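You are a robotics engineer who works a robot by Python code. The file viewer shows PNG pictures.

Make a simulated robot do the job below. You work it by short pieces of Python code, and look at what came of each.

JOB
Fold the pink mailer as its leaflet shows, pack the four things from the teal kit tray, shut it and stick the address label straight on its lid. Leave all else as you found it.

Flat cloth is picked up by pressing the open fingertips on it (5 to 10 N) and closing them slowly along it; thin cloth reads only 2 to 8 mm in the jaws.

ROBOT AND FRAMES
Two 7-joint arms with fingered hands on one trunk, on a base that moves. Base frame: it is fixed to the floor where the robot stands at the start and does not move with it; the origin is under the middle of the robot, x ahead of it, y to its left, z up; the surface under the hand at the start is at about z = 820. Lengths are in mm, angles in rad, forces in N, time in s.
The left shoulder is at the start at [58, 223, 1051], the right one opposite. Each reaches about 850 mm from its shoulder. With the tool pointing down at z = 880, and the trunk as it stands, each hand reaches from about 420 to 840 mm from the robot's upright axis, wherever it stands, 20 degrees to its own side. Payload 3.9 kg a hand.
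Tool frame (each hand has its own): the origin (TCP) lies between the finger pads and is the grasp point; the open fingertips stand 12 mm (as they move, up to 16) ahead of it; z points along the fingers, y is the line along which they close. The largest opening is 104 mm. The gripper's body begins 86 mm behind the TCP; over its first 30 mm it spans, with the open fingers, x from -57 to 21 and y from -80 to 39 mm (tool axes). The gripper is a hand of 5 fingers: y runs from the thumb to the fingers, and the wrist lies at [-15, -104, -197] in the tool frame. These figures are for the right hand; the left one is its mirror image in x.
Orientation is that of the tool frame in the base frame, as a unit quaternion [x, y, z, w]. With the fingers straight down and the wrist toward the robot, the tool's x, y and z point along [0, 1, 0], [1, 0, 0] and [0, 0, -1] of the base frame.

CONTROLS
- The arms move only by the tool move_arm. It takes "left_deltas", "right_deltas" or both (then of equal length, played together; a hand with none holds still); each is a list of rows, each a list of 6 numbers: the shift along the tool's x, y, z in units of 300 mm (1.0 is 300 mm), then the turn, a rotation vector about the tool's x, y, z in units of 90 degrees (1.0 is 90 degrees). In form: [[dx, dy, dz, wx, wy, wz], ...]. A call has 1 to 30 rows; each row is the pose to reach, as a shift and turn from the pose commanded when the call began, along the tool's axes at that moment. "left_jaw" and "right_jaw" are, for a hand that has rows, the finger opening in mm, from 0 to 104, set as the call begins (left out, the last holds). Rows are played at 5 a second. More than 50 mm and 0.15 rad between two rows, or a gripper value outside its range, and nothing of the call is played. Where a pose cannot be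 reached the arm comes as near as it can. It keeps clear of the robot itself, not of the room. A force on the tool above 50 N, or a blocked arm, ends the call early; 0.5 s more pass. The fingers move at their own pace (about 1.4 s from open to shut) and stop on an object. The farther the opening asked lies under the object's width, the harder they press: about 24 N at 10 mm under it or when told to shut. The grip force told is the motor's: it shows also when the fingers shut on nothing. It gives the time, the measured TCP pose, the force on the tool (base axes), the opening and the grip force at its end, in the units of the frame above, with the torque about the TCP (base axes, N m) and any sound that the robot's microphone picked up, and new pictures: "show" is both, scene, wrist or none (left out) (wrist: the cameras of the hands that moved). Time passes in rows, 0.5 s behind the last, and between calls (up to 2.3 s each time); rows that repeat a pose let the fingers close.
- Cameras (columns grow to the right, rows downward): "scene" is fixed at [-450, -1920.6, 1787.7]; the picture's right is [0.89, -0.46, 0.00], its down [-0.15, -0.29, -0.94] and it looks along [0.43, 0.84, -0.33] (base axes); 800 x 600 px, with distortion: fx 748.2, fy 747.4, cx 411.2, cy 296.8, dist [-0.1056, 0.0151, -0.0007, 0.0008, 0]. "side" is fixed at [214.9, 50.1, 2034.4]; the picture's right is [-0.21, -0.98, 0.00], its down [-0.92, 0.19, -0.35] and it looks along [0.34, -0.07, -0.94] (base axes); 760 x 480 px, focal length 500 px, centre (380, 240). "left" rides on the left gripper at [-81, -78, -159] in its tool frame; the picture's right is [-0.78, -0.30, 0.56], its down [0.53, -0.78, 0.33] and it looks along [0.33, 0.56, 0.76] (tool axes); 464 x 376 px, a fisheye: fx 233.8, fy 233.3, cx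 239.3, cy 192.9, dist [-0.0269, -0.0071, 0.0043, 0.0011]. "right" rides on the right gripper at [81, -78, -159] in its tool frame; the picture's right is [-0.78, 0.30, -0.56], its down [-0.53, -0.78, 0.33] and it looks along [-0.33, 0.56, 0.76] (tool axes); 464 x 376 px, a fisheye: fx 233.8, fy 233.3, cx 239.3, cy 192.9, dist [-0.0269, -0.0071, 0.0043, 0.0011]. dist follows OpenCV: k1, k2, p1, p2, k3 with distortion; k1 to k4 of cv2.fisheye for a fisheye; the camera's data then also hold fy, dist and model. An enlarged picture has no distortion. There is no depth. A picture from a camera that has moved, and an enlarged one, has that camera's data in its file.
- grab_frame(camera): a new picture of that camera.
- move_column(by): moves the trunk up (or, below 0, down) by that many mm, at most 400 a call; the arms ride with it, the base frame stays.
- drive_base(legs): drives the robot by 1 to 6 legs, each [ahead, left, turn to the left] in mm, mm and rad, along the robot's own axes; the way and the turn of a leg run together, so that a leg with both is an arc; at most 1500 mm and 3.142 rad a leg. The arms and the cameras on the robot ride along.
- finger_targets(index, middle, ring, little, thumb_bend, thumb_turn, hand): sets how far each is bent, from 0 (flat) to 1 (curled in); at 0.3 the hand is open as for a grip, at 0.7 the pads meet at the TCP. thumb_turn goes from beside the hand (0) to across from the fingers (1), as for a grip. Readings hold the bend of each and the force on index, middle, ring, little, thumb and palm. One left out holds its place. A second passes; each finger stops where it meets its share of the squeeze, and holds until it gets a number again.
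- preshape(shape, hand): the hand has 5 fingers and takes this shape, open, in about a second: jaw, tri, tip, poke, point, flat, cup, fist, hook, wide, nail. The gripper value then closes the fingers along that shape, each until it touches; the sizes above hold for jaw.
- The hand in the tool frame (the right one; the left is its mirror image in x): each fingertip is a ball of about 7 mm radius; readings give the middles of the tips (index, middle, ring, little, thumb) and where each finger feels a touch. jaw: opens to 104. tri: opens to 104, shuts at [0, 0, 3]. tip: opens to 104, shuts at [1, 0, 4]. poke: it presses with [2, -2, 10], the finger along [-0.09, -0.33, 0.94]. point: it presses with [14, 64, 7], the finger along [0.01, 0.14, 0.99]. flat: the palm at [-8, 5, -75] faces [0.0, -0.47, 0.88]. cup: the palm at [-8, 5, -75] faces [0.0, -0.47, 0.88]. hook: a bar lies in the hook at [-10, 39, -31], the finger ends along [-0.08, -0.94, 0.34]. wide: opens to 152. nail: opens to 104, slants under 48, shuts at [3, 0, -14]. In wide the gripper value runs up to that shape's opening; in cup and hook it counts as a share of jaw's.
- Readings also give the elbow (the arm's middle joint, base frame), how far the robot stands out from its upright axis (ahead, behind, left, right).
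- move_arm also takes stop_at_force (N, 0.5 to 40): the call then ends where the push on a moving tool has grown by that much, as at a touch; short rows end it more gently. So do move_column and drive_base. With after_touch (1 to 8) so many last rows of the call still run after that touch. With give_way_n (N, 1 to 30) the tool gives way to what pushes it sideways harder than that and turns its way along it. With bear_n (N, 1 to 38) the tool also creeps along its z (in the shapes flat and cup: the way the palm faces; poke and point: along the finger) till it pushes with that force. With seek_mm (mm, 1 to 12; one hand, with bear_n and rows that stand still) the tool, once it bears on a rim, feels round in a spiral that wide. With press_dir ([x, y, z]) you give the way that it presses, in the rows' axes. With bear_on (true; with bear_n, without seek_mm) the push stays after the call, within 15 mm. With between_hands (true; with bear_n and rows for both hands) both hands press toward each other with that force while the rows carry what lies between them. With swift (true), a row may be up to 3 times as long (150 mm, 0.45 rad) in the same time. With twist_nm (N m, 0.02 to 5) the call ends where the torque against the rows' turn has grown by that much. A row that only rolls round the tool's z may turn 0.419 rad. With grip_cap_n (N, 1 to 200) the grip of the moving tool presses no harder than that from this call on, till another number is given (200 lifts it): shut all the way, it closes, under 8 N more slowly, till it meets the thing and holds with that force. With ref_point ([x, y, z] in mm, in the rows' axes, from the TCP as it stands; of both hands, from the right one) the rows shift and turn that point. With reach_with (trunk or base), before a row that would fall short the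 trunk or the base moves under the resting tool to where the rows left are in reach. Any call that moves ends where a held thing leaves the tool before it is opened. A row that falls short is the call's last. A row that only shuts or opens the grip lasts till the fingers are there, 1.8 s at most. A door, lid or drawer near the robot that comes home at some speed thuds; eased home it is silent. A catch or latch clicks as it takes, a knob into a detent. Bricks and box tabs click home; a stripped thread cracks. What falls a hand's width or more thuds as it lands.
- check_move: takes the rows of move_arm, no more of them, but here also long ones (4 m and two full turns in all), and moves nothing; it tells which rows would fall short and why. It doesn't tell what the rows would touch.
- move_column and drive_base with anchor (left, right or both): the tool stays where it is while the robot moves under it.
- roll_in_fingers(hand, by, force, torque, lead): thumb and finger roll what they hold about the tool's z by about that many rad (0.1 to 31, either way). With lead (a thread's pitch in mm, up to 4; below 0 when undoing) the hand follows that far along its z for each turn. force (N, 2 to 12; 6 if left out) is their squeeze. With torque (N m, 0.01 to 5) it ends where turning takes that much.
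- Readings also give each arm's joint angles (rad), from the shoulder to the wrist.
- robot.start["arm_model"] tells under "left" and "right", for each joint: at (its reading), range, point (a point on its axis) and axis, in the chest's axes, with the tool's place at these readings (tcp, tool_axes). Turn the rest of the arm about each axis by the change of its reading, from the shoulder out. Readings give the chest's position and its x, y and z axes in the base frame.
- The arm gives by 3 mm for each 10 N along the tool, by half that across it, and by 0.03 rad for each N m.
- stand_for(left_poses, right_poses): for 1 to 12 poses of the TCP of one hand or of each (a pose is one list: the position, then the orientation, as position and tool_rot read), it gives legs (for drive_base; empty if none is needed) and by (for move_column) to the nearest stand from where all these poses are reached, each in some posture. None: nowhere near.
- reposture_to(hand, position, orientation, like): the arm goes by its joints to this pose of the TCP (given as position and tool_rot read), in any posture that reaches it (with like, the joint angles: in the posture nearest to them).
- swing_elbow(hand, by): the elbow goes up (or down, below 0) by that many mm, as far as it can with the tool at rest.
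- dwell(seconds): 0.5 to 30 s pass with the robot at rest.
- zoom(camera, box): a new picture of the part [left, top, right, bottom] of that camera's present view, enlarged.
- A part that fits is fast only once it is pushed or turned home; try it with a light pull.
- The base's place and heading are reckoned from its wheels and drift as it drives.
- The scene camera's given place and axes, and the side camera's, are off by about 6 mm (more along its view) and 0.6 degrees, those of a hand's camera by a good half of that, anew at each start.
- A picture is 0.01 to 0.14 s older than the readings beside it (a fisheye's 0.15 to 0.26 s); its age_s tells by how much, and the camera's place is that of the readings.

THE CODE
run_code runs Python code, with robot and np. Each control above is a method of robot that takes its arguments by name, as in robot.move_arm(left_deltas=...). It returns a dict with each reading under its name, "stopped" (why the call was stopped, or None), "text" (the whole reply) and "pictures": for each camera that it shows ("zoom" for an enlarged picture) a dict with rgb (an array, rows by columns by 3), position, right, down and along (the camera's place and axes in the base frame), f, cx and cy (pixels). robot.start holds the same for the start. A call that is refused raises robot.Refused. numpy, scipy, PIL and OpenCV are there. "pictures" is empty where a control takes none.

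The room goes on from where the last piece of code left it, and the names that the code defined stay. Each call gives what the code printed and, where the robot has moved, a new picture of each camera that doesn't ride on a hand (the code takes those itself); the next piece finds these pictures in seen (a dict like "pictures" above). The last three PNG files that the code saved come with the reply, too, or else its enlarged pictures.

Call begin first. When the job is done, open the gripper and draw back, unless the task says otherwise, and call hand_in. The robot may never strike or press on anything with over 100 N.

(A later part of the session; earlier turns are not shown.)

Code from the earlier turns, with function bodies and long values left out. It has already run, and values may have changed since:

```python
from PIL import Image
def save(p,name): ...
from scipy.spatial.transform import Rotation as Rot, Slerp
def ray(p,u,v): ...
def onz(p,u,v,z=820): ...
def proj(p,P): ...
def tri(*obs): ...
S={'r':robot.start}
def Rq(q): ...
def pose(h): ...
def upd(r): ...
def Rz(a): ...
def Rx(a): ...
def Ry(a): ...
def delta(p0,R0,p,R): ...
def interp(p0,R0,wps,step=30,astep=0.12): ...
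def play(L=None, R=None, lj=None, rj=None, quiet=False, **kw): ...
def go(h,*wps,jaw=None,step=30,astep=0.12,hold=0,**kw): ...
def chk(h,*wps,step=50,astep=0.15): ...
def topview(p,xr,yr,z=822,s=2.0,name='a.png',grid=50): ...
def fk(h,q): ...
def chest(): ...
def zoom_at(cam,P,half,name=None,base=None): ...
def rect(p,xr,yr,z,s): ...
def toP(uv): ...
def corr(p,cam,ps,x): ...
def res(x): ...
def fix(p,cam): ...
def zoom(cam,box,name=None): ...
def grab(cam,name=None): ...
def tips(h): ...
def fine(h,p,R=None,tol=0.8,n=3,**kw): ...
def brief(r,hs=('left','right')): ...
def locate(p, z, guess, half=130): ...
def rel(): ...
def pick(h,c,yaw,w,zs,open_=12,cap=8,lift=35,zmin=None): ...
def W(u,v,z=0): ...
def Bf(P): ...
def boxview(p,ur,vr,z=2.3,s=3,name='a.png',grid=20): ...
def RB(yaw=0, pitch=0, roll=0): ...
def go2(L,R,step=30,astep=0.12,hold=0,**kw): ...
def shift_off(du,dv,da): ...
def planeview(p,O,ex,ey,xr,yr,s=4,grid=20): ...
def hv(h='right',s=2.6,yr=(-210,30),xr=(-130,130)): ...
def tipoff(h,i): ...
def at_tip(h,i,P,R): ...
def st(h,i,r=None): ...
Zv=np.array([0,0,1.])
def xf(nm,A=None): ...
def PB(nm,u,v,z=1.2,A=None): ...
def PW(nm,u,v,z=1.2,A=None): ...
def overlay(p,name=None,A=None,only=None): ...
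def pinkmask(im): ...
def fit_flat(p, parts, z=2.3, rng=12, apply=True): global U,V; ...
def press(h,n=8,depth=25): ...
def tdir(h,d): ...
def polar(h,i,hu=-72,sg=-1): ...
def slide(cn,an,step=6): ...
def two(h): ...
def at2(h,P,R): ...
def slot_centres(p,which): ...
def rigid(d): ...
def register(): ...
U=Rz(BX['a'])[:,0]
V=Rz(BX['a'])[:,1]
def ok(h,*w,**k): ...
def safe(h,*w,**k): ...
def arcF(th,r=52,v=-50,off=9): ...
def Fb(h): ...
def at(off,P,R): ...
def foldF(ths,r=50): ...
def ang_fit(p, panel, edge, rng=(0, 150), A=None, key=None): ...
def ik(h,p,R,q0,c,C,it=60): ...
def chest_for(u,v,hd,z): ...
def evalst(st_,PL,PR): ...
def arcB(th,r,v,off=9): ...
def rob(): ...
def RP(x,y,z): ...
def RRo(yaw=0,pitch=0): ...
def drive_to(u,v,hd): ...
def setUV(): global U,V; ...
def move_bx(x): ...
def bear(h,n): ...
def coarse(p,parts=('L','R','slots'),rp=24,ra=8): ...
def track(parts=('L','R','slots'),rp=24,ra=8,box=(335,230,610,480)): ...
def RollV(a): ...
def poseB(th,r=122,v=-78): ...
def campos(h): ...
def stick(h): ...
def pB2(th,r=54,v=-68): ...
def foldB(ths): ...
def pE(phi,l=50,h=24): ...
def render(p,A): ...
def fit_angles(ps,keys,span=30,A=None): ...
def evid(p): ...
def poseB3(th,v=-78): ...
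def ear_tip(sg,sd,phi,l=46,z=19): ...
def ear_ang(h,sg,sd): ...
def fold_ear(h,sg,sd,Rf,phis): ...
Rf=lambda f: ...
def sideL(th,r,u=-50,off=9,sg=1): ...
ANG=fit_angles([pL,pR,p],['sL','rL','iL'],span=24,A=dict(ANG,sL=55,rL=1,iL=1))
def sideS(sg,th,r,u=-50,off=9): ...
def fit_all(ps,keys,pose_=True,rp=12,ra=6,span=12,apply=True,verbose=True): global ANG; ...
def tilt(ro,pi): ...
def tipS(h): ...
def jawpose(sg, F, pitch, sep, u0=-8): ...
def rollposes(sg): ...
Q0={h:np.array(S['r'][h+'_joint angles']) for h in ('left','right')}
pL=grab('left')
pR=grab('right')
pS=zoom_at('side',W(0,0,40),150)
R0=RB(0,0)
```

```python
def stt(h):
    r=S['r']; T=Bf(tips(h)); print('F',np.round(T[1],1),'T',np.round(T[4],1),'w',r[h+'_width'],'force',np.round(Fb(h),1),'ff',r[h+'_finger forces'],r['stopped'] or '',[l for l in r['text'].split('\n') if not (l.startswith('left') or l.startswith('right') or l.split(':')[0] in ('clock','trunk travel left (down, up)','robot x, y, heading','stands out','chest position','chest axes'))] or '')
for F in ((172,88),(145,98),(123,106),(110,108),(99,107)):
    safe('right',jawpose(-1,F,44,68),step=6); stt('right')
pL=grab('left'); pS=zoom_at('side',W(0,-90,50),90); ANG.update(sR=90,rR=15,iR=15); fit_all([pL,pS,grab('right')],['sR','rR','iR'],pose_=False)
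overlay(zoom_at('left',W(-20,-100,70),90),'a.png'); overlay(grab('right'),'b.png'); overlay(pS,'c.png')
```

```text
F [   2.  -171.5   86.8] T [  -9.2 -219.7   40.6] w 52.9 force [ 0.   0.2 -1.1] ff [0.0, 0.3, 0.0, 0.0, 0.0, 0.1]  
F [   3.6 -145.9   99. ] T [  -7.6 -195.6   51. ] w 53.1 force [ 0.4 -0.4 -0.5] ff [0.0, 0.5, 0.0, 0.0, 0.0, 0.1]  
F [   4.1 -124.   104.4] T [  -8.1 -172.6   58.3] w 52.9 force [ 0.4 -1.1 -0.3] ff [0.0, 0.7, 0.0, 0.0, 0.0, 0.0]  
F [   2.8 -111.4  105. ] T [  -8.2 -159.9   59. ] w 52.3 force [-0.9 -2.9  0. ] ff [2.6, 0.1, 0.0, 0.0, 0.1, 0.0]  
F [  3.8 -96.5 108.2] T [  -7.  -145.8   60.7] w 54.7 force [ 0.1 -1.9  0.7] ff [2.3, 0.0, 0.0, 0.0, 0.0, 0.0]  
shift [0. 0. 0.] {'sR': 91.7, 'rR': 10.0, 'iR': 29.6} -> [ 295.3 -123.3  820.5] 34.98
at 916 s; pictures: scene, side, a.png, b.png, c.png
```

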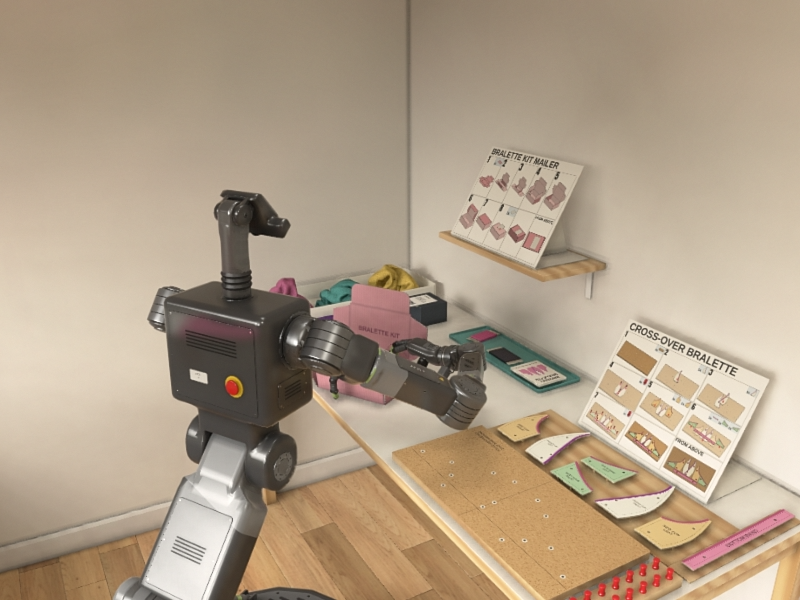

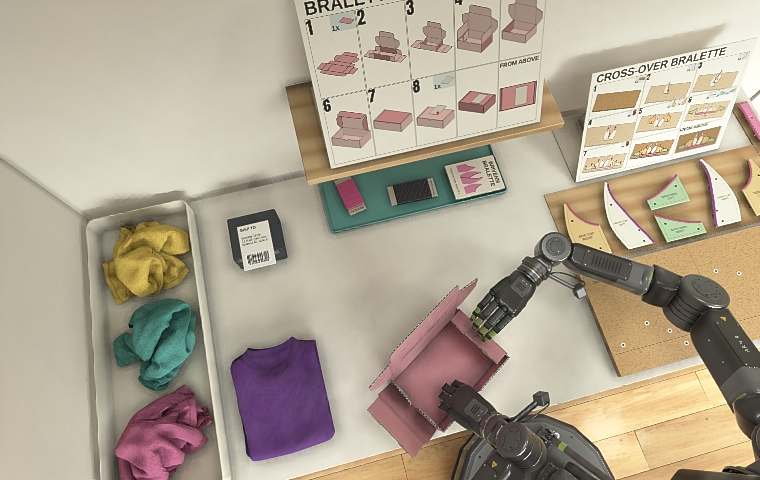

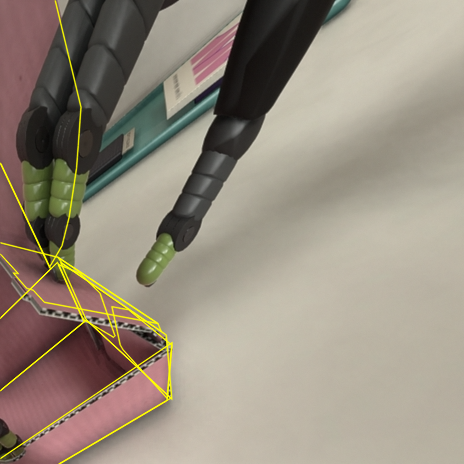

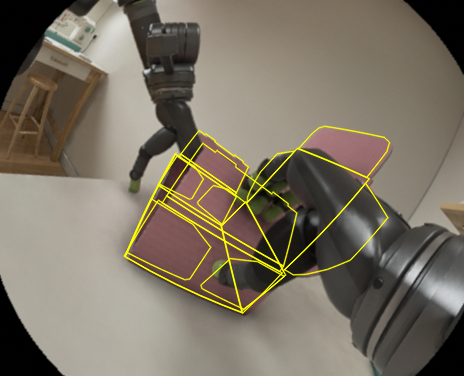

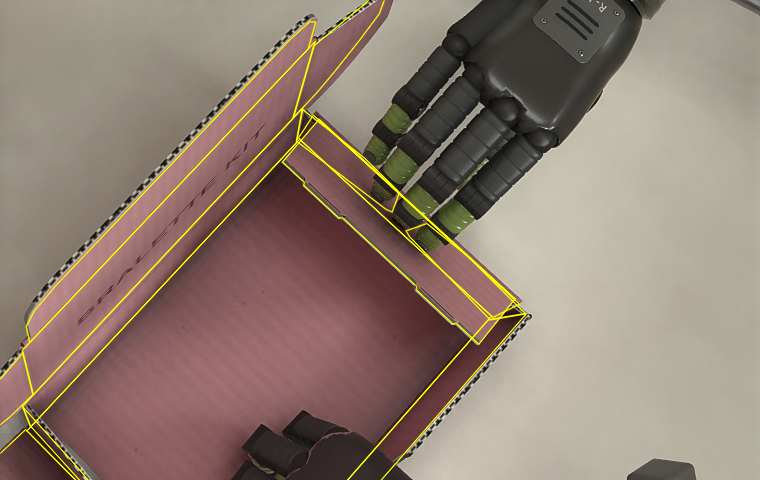

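```python
def ft(h,sg,F,T,u0=-8,**kw):
    F=np.array(F,float);T=np.array(T,float); d=F-T; sep=np.linalg.norm(d); pit=np.degrees(np.arctan2(d[1],-d[0]))
    w=jawpose(sg,F,pit,sep,u0); cur=S['r'][h+'_width']; j=max(0,sep-15)
    kw.setdefault('step',4); kw.setdefault('astep',0.05); kw.setdefault('hold',1)
    r=safe(h,w,jaw=(None if abs(j-cur)<3.2 else float(j)),**kw); stt(h); return r
safe('right',jawpose(-1,(87,102),44,68),jawpose(-1,(79,94),44,68),step=5); stt('right')
ft('right',-1,(73,84),(124,39))
ft('right',-1,(69,72),(124,38))
pL=grab('left'); pS=zoom_at('side',W(0,-90,50),90); ANG.update(sR=90,rR=52,iR=52)
overlay(zoom_at('left',W(-20,-100,50),90),'a.png'); zoom_at('right',W(-60,-110,55),60,'b.png'); overlay(pS,'c.png')
```

```text
F [  1.7 -79.4  93.9] T [  -9.2 -128.8   46.4] w 53.1 force [ 0.3 -1.8  2. ] ff [0.1, 2.1, 0.0, 0.0, 0.0, 0.0]  
F [  3.1 -71.   84.7] T [  -8.5 -125.4   39.1] w 53.6 force [ 0.3 -0.3  2.7] ff [0.0, 2.1, 0.0, 0.0, 0.5, 0.0]  
F [  3.9 -69.5  70.6] T [  -7.1 -124.    38.7] w 47.7 force [-0.7 -1.5  3.9] ff [0.1, 1.6, 0.1, 0.0, 1.6, 0.0]
at 921 s; pictures: scene, side, a.png, b.png, c.png
```

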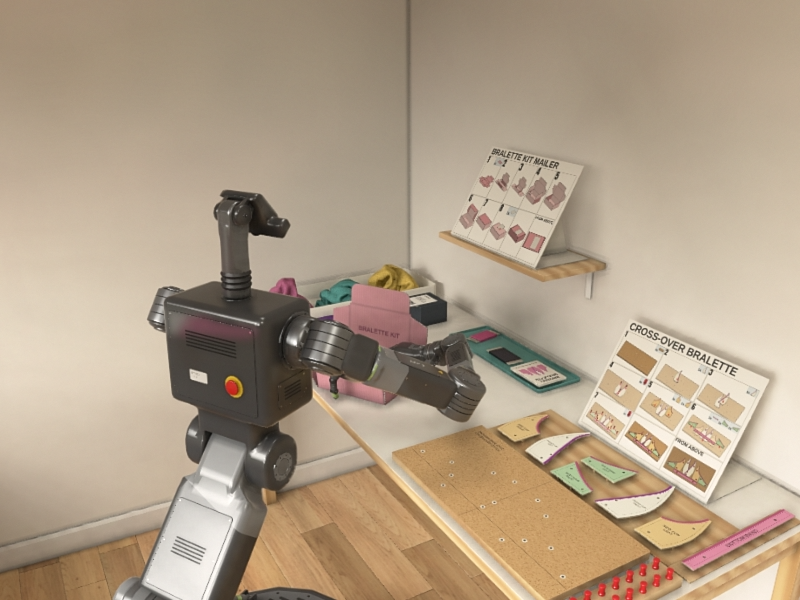

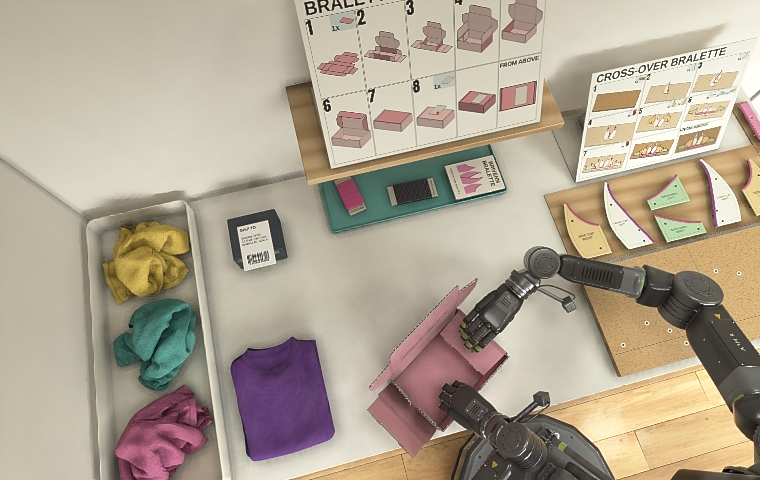

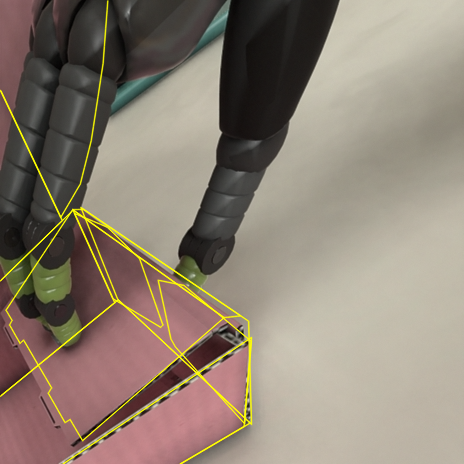

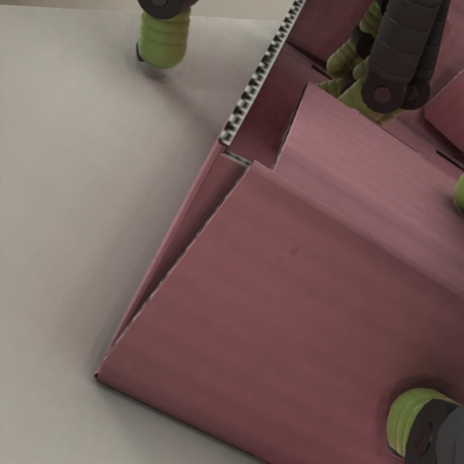

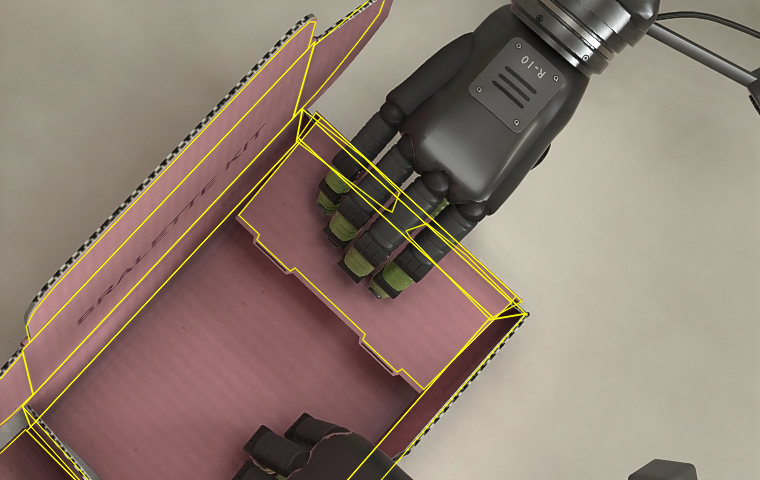

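```python
ft('right',-1,(69,58),(124.5,38))
ft('right',-1,(74,46),(124.5,37))
ft('right',-1,(82,38),(124.5,35))
pS=zoom_at('side',W(0,-90,30),70); ANG.update(sR=90,rR=80,iR=75)
zoom_at('left',W(-20,-100,35),70,'a.png'); zoom_at('right',W(-40,-100,45),70,'b.png'); save(pS,'c.png')
```

```text
F [  3.6 -67.6  57.6] T [  -6.8 -122.7   38.4] w 44.1 force [-0.4 -1.7  3.8] ff [0.4, 0.5, 1.9, 0.0, 1.0, 0.0]  
F [  3.3 -75.8  45.3] T [  -8.6 -123.5   38.2] w 34.7 force [ 1.8 -1.   4.3] ff [2.0, 0.4, 0.7, 0.1, 3.9, 0.0]  
F [  2.1 -83.9  38.7] T [  -8.7 -124.    37.5] w 27.5 force [ 1.3 -1.   4.3] ff [1.3, 0.8, 0.0, 0.1, 3.1, 0.0]
at 925 s; pictures: scene, side, a.png, b.png, c.png
```

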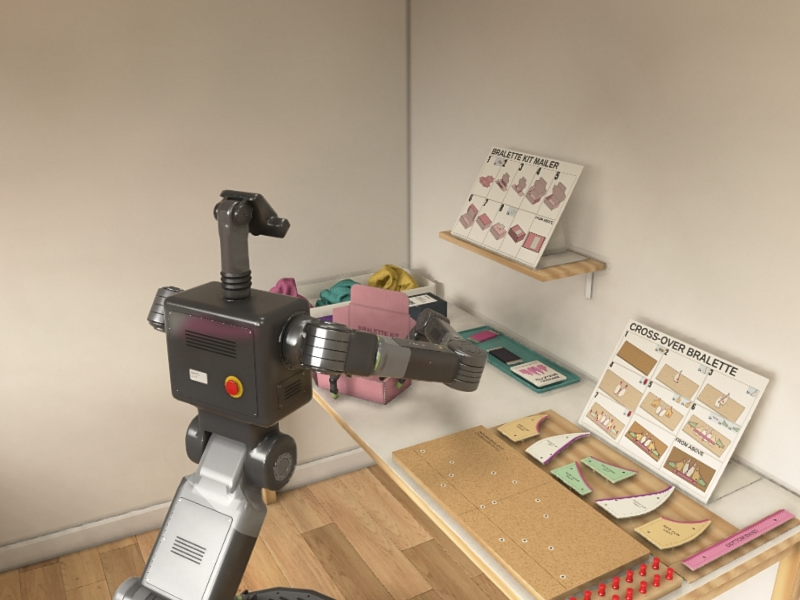

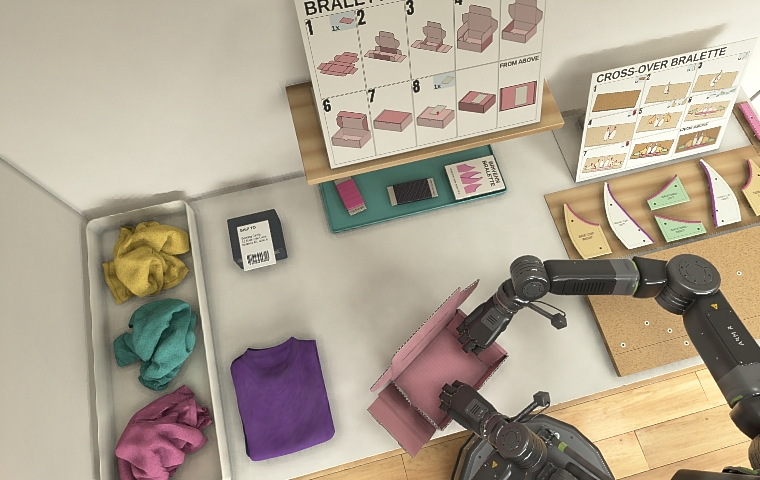

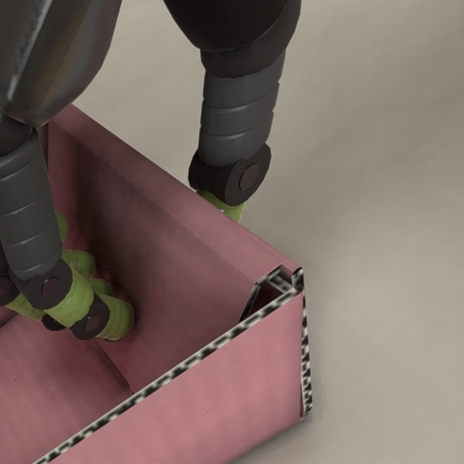

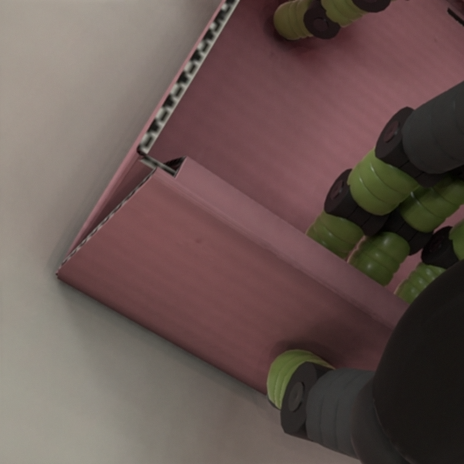

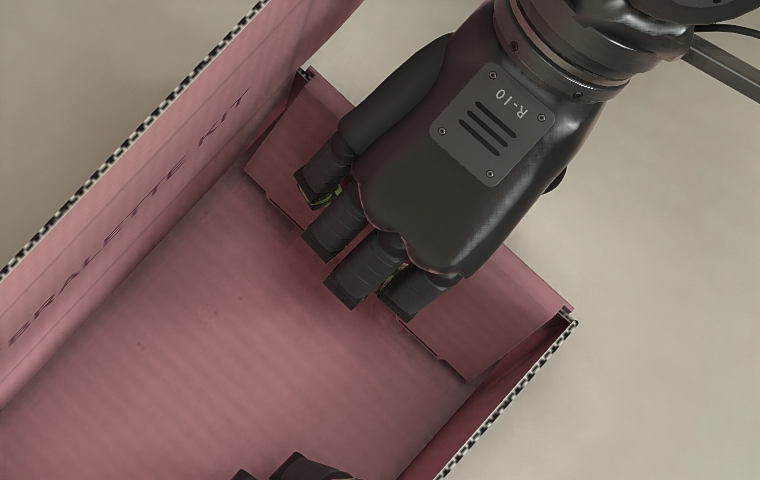

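```python
ft('right',-1,(90,33),(124,33))
r=ft('right',-1,(97,31),(123.5,31),hold=3)
zoom_at('left',W(-20,-100,35),70,'a.png'); zoom_at('right',W(-40,-100,45),70,'b.png'); zoom_at('side',W(0,-90,30),70,'c.png')
```

```text
F [  1.3 -91.7  33. ] T [ -10.  -123.4   34.6] w 21.2 force [-0.1 -3.2  4. ] ff [5.1, 2.0, 0.3, 0.0, 10.1, 0.0]  
F [  2.6 -92.2  34. ] T [  -9.  -123.2   34.7] w 18.2 force [-2.2 -1.2  8.3] ff [10.9, 4.9, 1.6, 0.0, 16.9, 0.0]
at 928 s; pictures: scene, side, a.png, b.png, c.png
```

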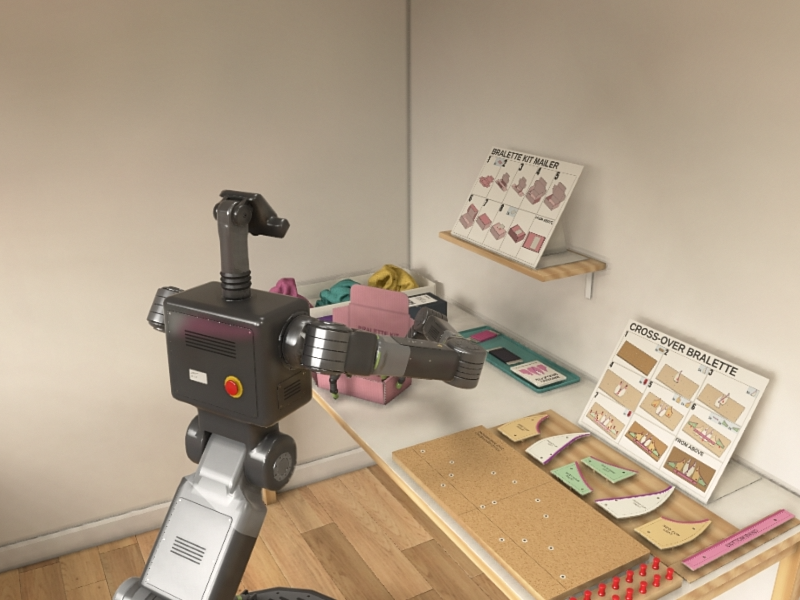

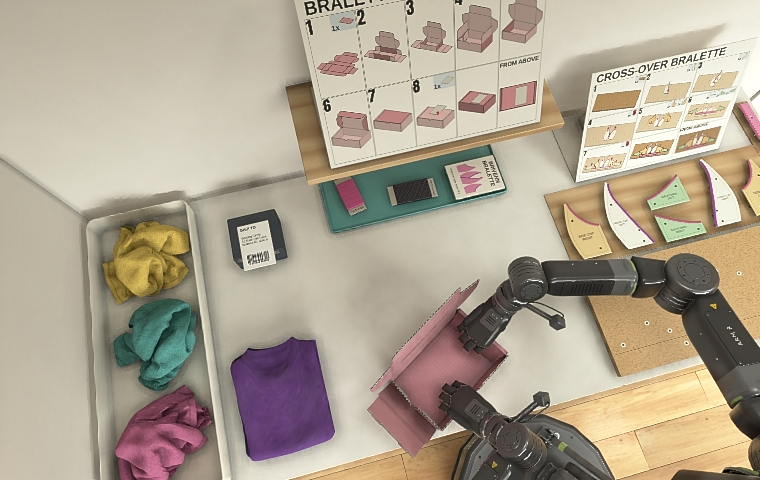

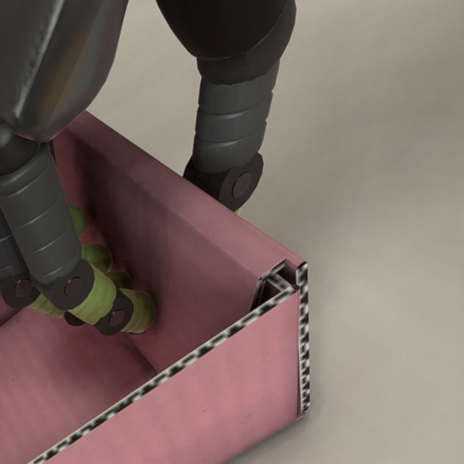

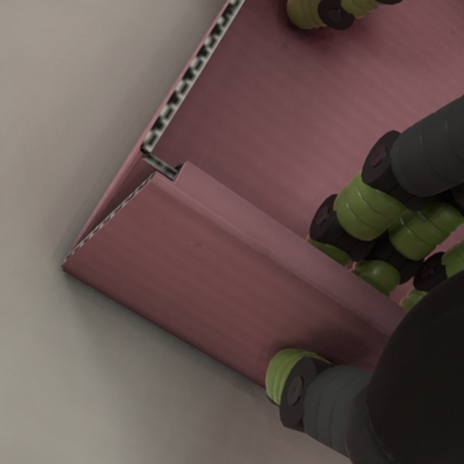

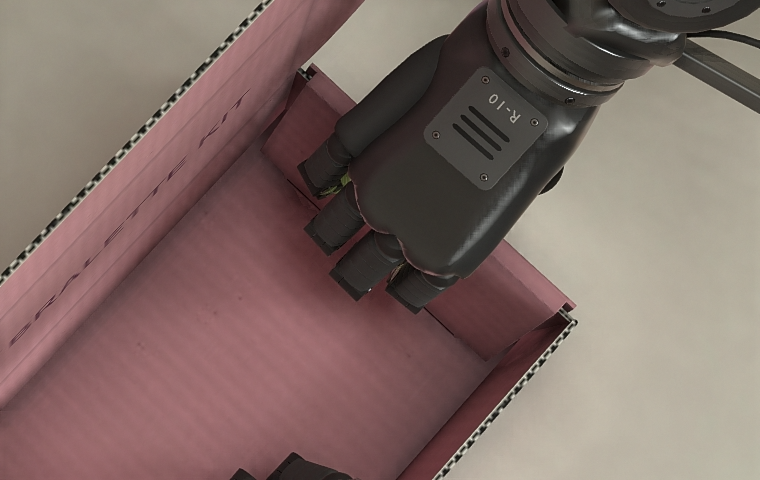

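```python
for k in range(3):
    p,R=pose('right'); safe('right',(p+[0,0,1.8],R),hold=2); stt('right')
    if Fb('right')[2]<-1.5: break
zoom_at('left',W(-20,-100,35),70,'a.png'); zoom_at('right',W(-60,-105,65),30,'b.png'); zoom_at('side',W(0,-90,30),70,'c.png')
```

```text
F [  2.4 -92.2  34. ] T [  -8.4 -123.5   35.5] w 19.5 force [-3.7  0.2  5.4] ff [9.3, 4.5, 1.7, 0.1, 15.4, 0.0]  
F [  2.4 -92.3  34.1] T [  -8.3 -123.6   35.7] w 19.5 force [-3.8  0.2  3.7] ff [9.1, 4.5, 1.7, 0.1, 15.0, 0.0]  
F [  2.6 -92.7  34.4] T [  -8.2 -123.9   35.9] w 19.1 force [-3.2  0.1  0.7] ff [9.1, 4.0, 1.3, 0.1, 14.4, 0.1]
at 930 s; pictures: scene, side, a.png, b.png, c.png
```

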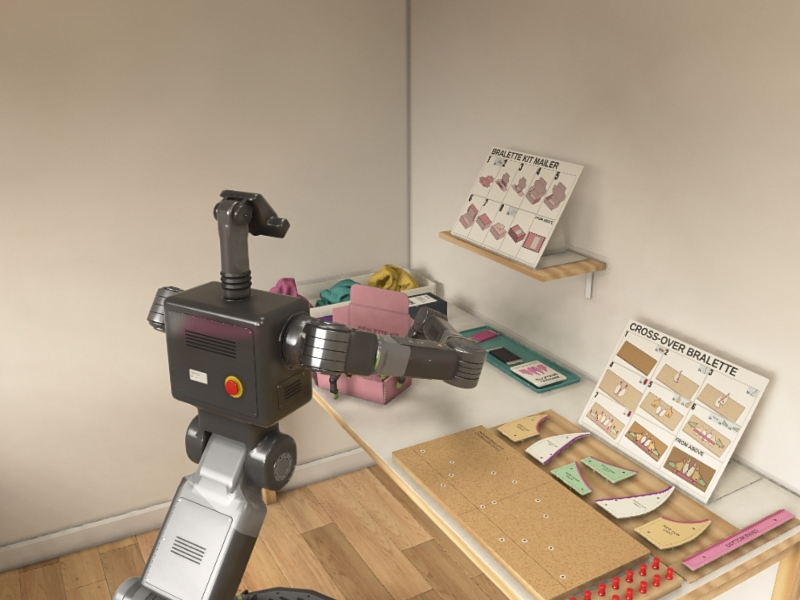

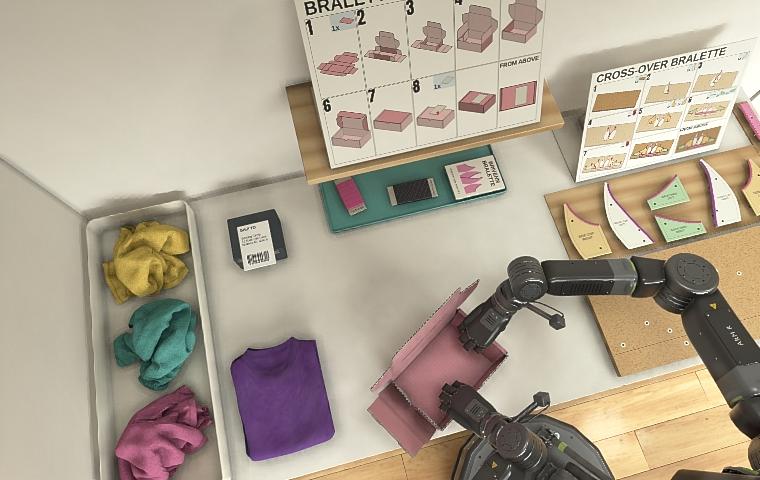

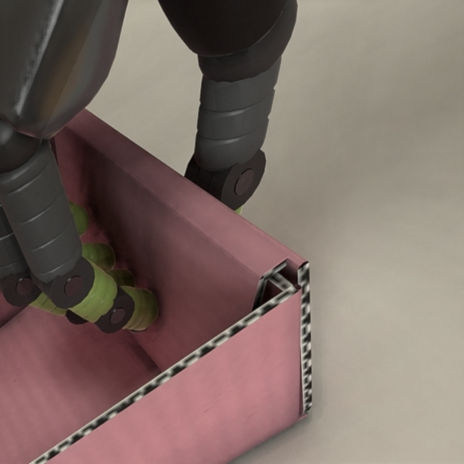

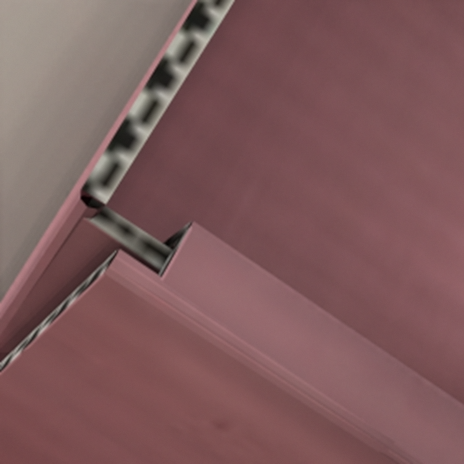

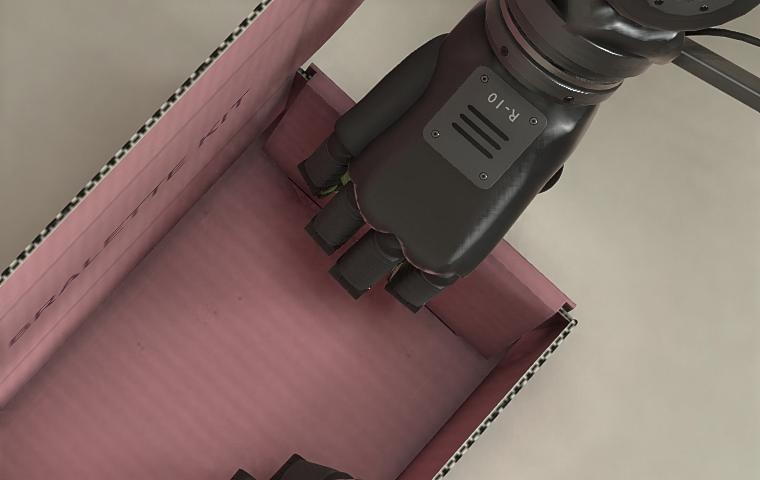

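```python
pS=zoom_at('side',W(-40,-100,30),40,'c.png')
pL=zoom_at('left',W(-66,-105,55),40)
pR=zoom_at('right',W(-66,-110,60),40)
a=planeview(pL,W(-69,0,0),-V,-Zv,(85,125),(-80,-40),s=11,grid=5)
b=planeview(pR,W(-69,0,0),-V,-Zv,(85,125),(-80,-40),s=11,grid=5)
Image.fromarray(np.hstack([a,b])).save('a.png')
boxview(pS,(-80,80),(-130,-70),z=2.3,s=5,name='b.png',grid=10)
print(Bf(pL['position']),Bf(pR['position']),Bf(pS['position']))
```

```text
[-162.724  -55.939  178.076] [ -86.063 -192.116  196.531] [  28.367  192.311 1210.274]
at 930 s; pictures: c.png, a.png, b.png
```

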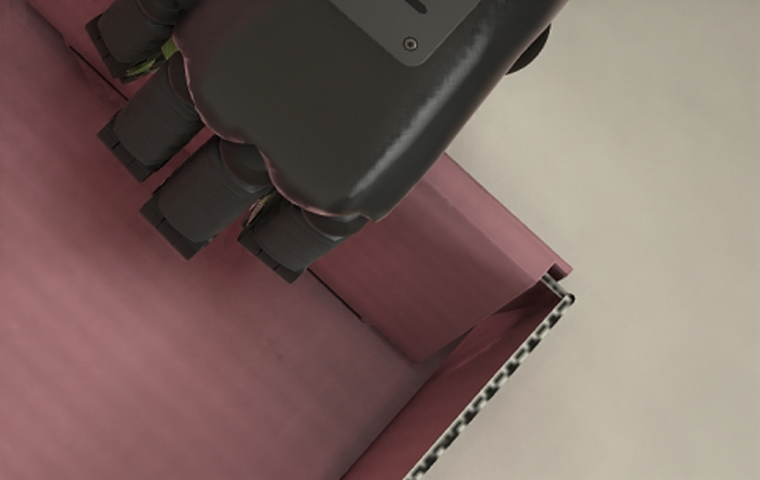

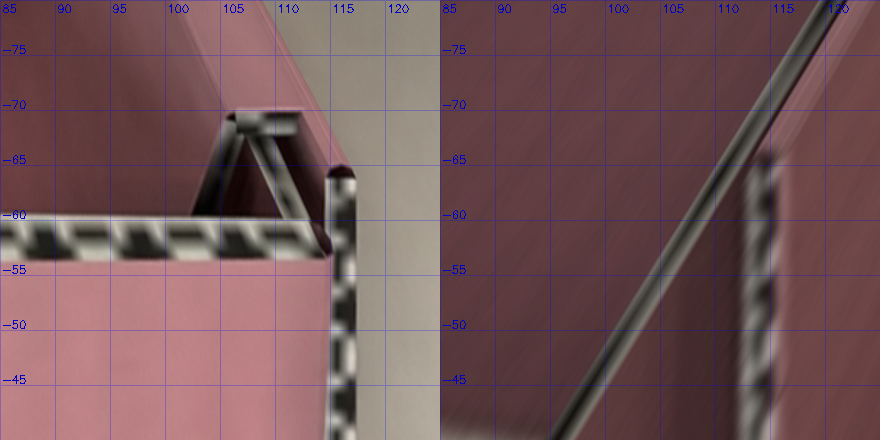

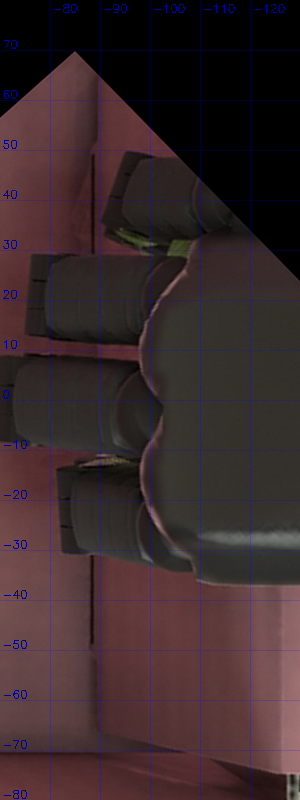

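```python
p,R=pose('right'); r=go('right',p,jaw=0,hold=4,quiet=True); stt('right')
for k in range(4):
    if S['r']['right_width']<11: break
    p,R=pose('right'); T=tips('right')[4]; M=Rot.from_rotvec(U*np.radians(2.5)).as_matrix()
    safe('right',(T+M@(p-T),M@R),hold=2); stt('right')
zoom_at('left',W(-20,-100,35),70,'a.png'); zoom_at('side',W(0,-90,30),70,'c.png')
```

```text
F [  2.5 -96.7  32.6] T [  -8.2 -123.5   34. ] w 14.7 force [-2.7 -1.1  0.7] ff [10.0, 5.0, 1.7, 0.0, 18.7, 0.1]  
F [  4.4 -98.8  35.4] T [  -6.9 -122.8   34.3] w 13.9 force [-1.9 -3.4  0.4] ff [7.8, 3.4, 2.4, 0.0, 17.7, 0.1]  
F [   5.1 -102.    33.8] T [  -6.1 -120.1   34.4] w 11.7 force [-0.8 -4.   0. ] ff [8.3, 3.6, 1.6, 0.5, 18.1, 0.0]  
F [   4.2 -101.1   34.5] T [  -6.1 -121.5   33.7] w 10.0 force [-0.8 -4.  -0.3] ff [8.0, 3.6, 1.4, 2.2, 19.8, 0.0]
at 935 s; pictures: scene, side, a.png, c.png
```

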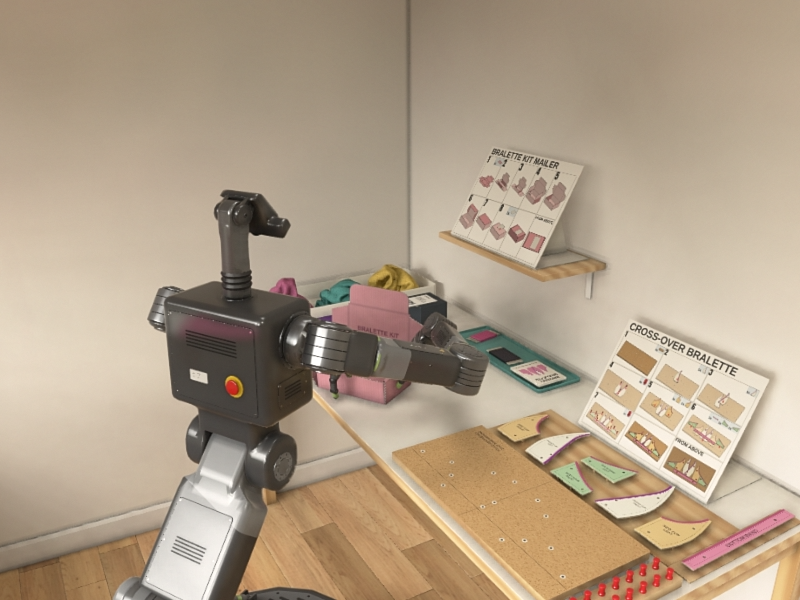

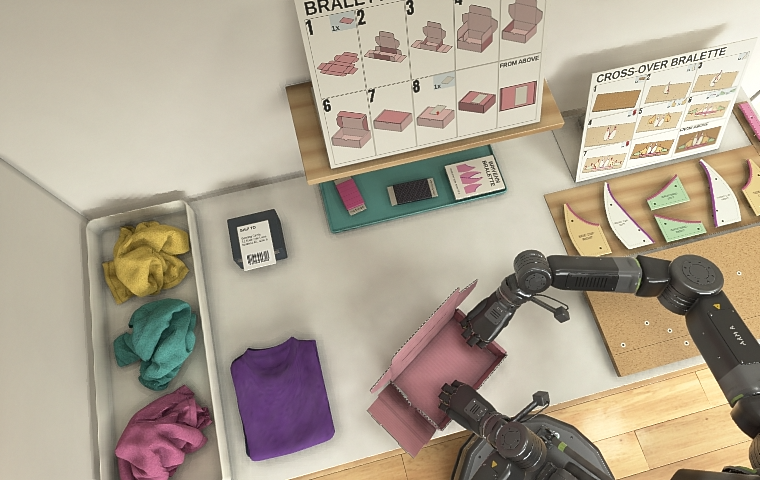

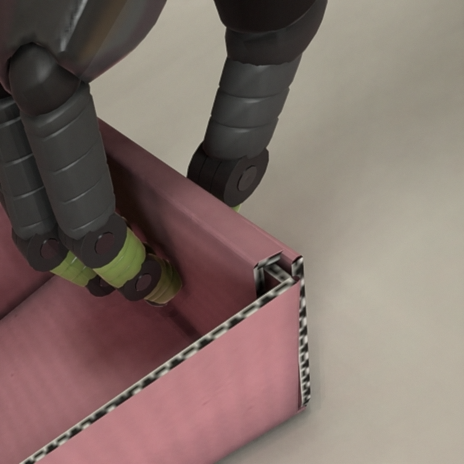

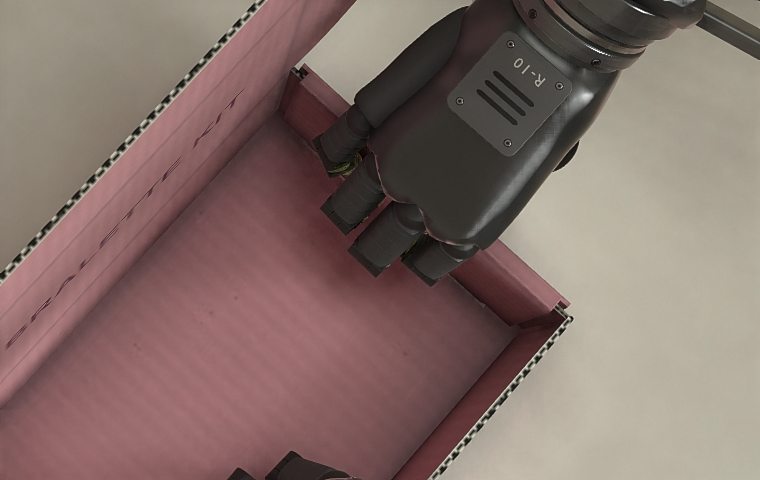

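```python
for k in range(4):
    p,R=pose('right'); T=tips('right')[4]; M=Rot.from_rotvec(-U*np.radians(3)).as_matrix()
    r=safe('right',(T+M@(p-T)-[0,0,0.5],M@R),hold=2); stt('right')
    if 'click' in r['text']: break
print(r['text'][-600:])
zoom_at('left',W(-20,-100,35),70,'a.png'); zoom_at('side',W(-20,-100,30),45,'c.png')
```

```text
F [   4.2 -101.    34.1] T [  -6.6 -121.6   34.8] w 10.0 force [-0.4 -3.2  0.1] ff [8.3, 3.8, 1.4, 1.6, 18.3, 0.0]  
F [   1.5 -102.6   33.4] T [  -8.9 -120.4   32.8] w 9.2 force [-0.7 -4.7  1.1] ff [8.4, 3.8, 1.1, 1.0, 18.6, 0.0]  
F [   1.5 -102.5   32.8] T [  -8.9 -120.4   33.1] w 9.2 force [-0.6 -4.5  2.4] ff [8.8, 3.9, 1.1, 0.6, 18.5, 0.0]  
F [   1.5 -102.3   32.4] T [  -8.9 -120.1   33.6] w 9.3 force [-0.9 -4.6  3.4] ff [8.9, 4.0, 0.9, 0.2, 18.3, 0.0]  
 8.6, 2.0], [-28.5, 9.0, -2.3], [-41.9, 8.1, -12.9], [0.8, -9.2, 2.3]]
right_touch: [[5.4, 3.9, 3.0], [-9.8, 4.2, 2.3], [-27.8, 3.1, -0.2], -, [0.0, -5.8, 1.7]]
right_joint angles: [1.274, 0.641, -1.389, 1.475, 1.726, -1.131, -0.866]
right_elbow: [352.9, -575.2, 1081.0]
right joints allow a turn about the tool's z of: [3.491, -2.269]
trunk travel left (down, up): [-285.0, 106.0]
robot x, y, heading: [-106.9, -408.0, 0.61]
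stands out: [555.0, 376.0, 402.0, 477.0]
chest position: [-121.7, -418.0, 1170.9]
chest axes: [[0.8197, 0.5713, -0.0416], [-0.5717, 0.8205, 0.0011], [0.0347, 0.0228, 0.9991]]
at 938 s; pictures: scene, side, a.png, c.png
```

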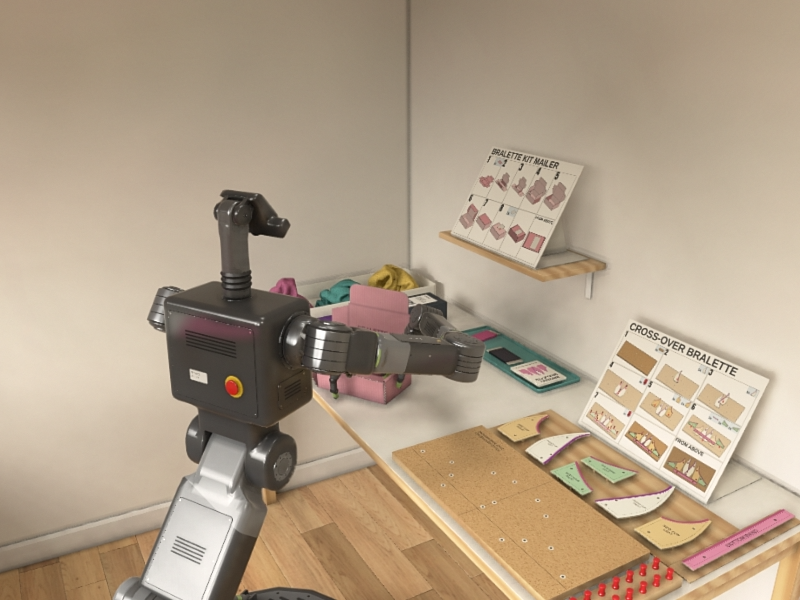

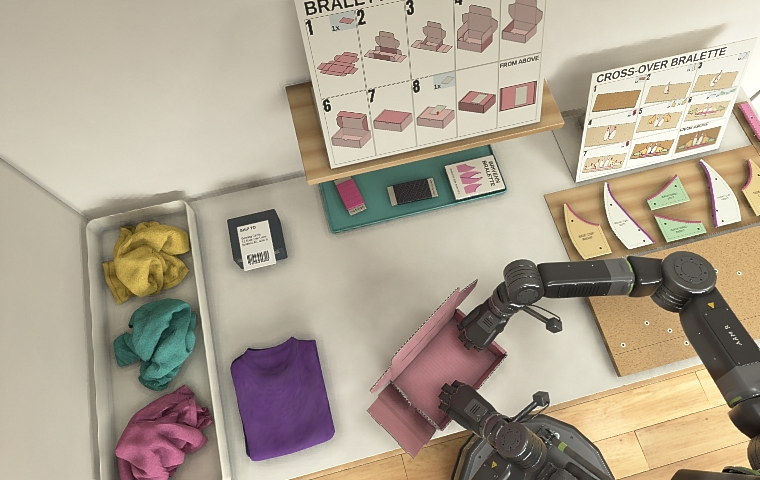

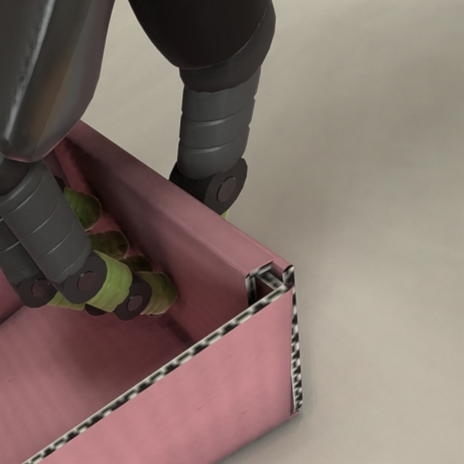

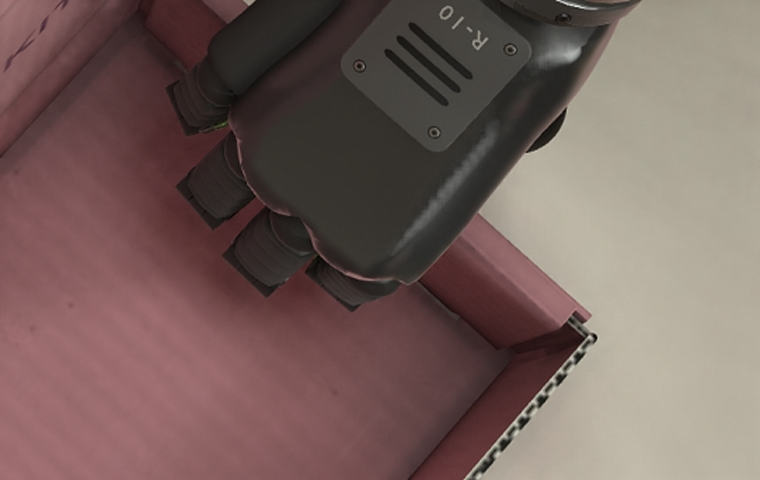

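```python
print([k for k in S['r'].keys()])
def upd(r):
    if 'left_position' in r: S['r']=r
    for l in r.get('text','').split('\n'):
        if any(w in l.lower() for w in ('click','sound','heard','thud','crack','microphone')): print('  ##',l)
    return r
p,R=pose('right'); safe('right',(p-V*0.8,R),hold=1); stt('right')
p,R=pose('right'); go('right',p,jaw=16,hold=4,quiet=True); stt('right')
p,R=pose('right'); go('right',p,jaw=26,hold=4,quiet=True); stt('right')
zoom_at('left',W(-20,-100,35),70,'a.png'); zoom_at('side',W(-20,-100,30),45,'c.png')
```

```text
['stopped', 'text', 'clock', 'left_position', 'left_tool_rot', 'left_force', 'left_mean force', 'left_still pressing with', 'left_ft_torque', 'left_width', 'left_grip_force', 'left_shape', 'left_bend', 'left_finger forces', 'left_fingertips', 'left_touch', 'left_joint angles', 'left_elbow', 'right_position', 'right_tool_rot', 'right_force', 'right_mean force', 'right_ft_torque', 'right_width', 'right_grip_force', 'right_shape', 'right_bend', 'right_finger forces', 'right_fingertips', 'right_touch', 'right_joint angles', 'right_elbow', "right joints allow a turn about the tool's z of", 'trunk travel left (down, up)', 'robot x, y, heading', 'stands out', 'chest position', 'chest axes', 'pictures']
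F [   1.5 -102.4   32.5] T [  -9.  -120.2   33.7] w 9.3 force [-1.1 -3.1  3. ] ff [9.3, 4.2, 1.1, 0.2, 18.3, 0.1]  
F [  2.7 -99.2  32.9] T [  -6.8 -123.9   34.4] w 15.9 force [-0.2 -0.7  0.7] ff [0.1, 0.0, 0.0, 0.1, 0.2, 0.0]  
F [  4.3 -90.2  29.9] T [  -7.4 -131.3   34.2] w 25.1 force [ 0.2 -0.2  0. ] ff [0.0, 0.0, 0.1, 0.1, 0.0, 0.0]
at 943 s; pictures: scene, side, a.png, c.png
```

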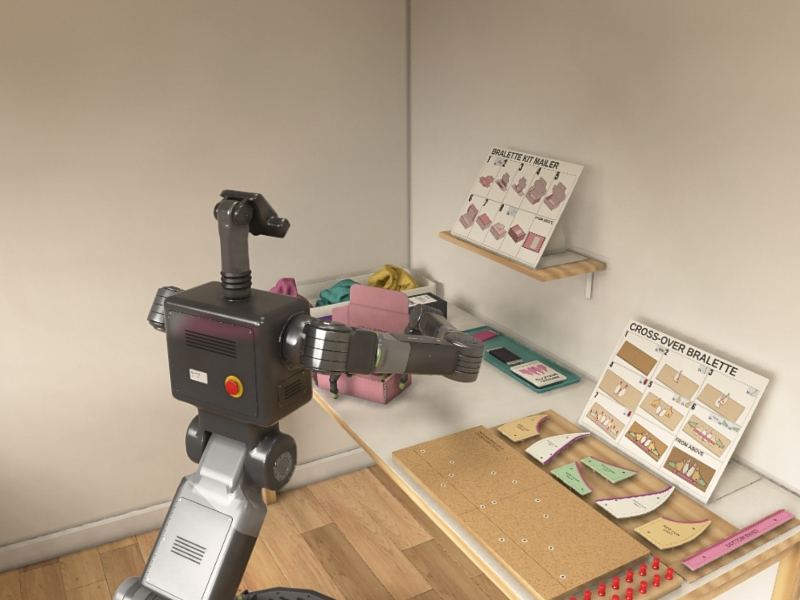

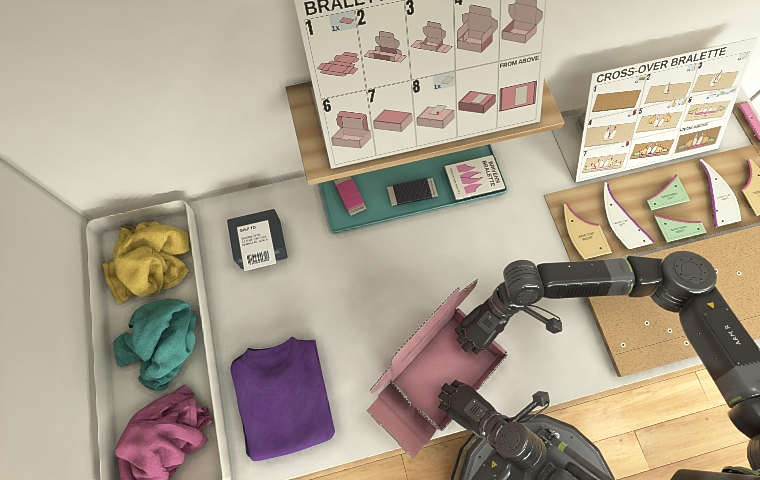

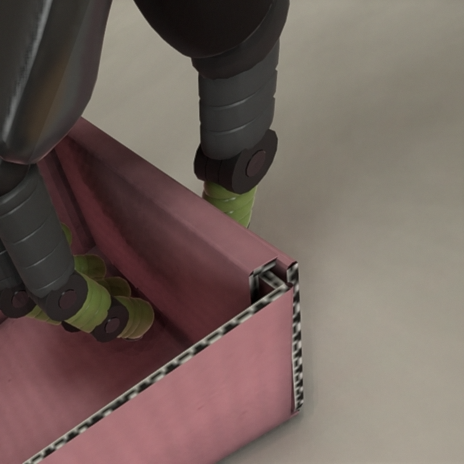

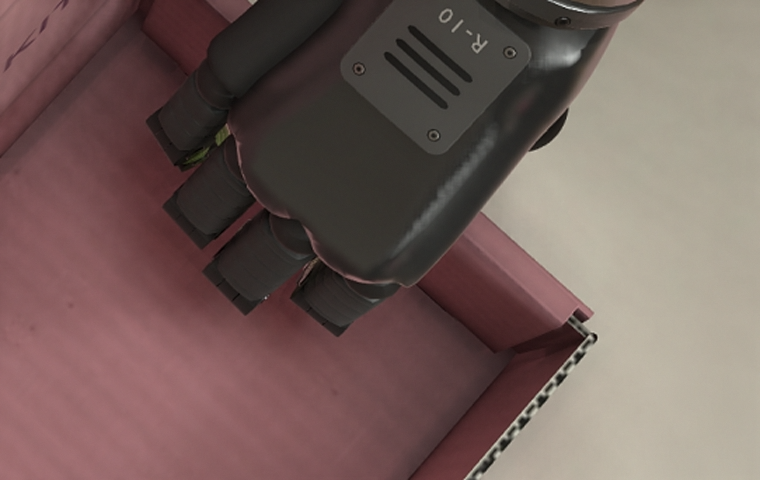

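```python
p,R=pose('right'); safe('right',(p+[0,0,30],RB(90,0)),(W(-8,-111,95),RB(90,0)),step=10)
pL=zoom_at('left',W(-40,-105,35),55,'a.png')
a=planeview(zoom_at('left',W(-66,-105,55),40),W(-69,0,0),-V,-Zv,(85,125),(-80,-40),s=11,grid=5)
go('right',pose('right')[0],jaw=0,hold=4,quiet=True); print(np.round(Bf(tips('right')),1))
safe('right',(W(-8,-114,90),RB(90,0)))
r=go('right',W(-8,-114,74),step=2,stop_at_force=2,quiet=True); stt('right')
p,R=pose('right'); r=go('right',p,hold=8,bear_n=10,quiet=True); stt('right'); print(r['right_touch'])
b=planeview(zoom_at('left',W(-66,-105,55),40),W(-69,0,0),-V,-Zv,(85,125),(-80,-40),s=11,grid=5)
Image.fromarray(np.hstack([a,b])).save('b.png'); zoom_at('left',W(-40,-105,35),55,'c.png')
```

```text
[[ -17.4 -106.1   89.3]
 [   1.4 -106.5   90.4]
 [  17.8 -107.9   93. ]
 [  33.5 -106.7  105.2]
 [  -9.6 -109.4   91.7]]
  ## heard: click, click
F [   4.1 -108.3   78.2] T [  -2.3 -110.9   82.6] w 0.0 force [-0.2 -2.   2.6] ff [0.0, 0.0, 0.0, 0.0, 0.1, 0.0] stopped in row 6 (right hand): the force on the tool changed by as much as was asked; the commanded pose now lies on the row's line, as far along as the tool got ['heard: click, click', "stopped in row 6 (right hand): the force on the tool changed by as much as was asked; the commanded pose now lies on the row's line, as far along as the tool got"]
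F [   6.5 -112.5   77.6] T [  -4.  -104.8   81.2] w 0.0 force [ 0.  -0.   7.9] ff [0.1, 0.0, 0.0, 0.0, 0.0, 0.0]  
Traceback (most recent call last):
  File "code124", line 8, in <module>
    p,R=pose('right'); r=go('right',p,hold=8,bear_n=10,quiet=True); stt('right'); print(r['right_touch'])
                                                                                        ~^^^^^^^^^^^^^^^
KeyError: 'right_touch'
at 952 s; pictures: scene, side, a.png
```

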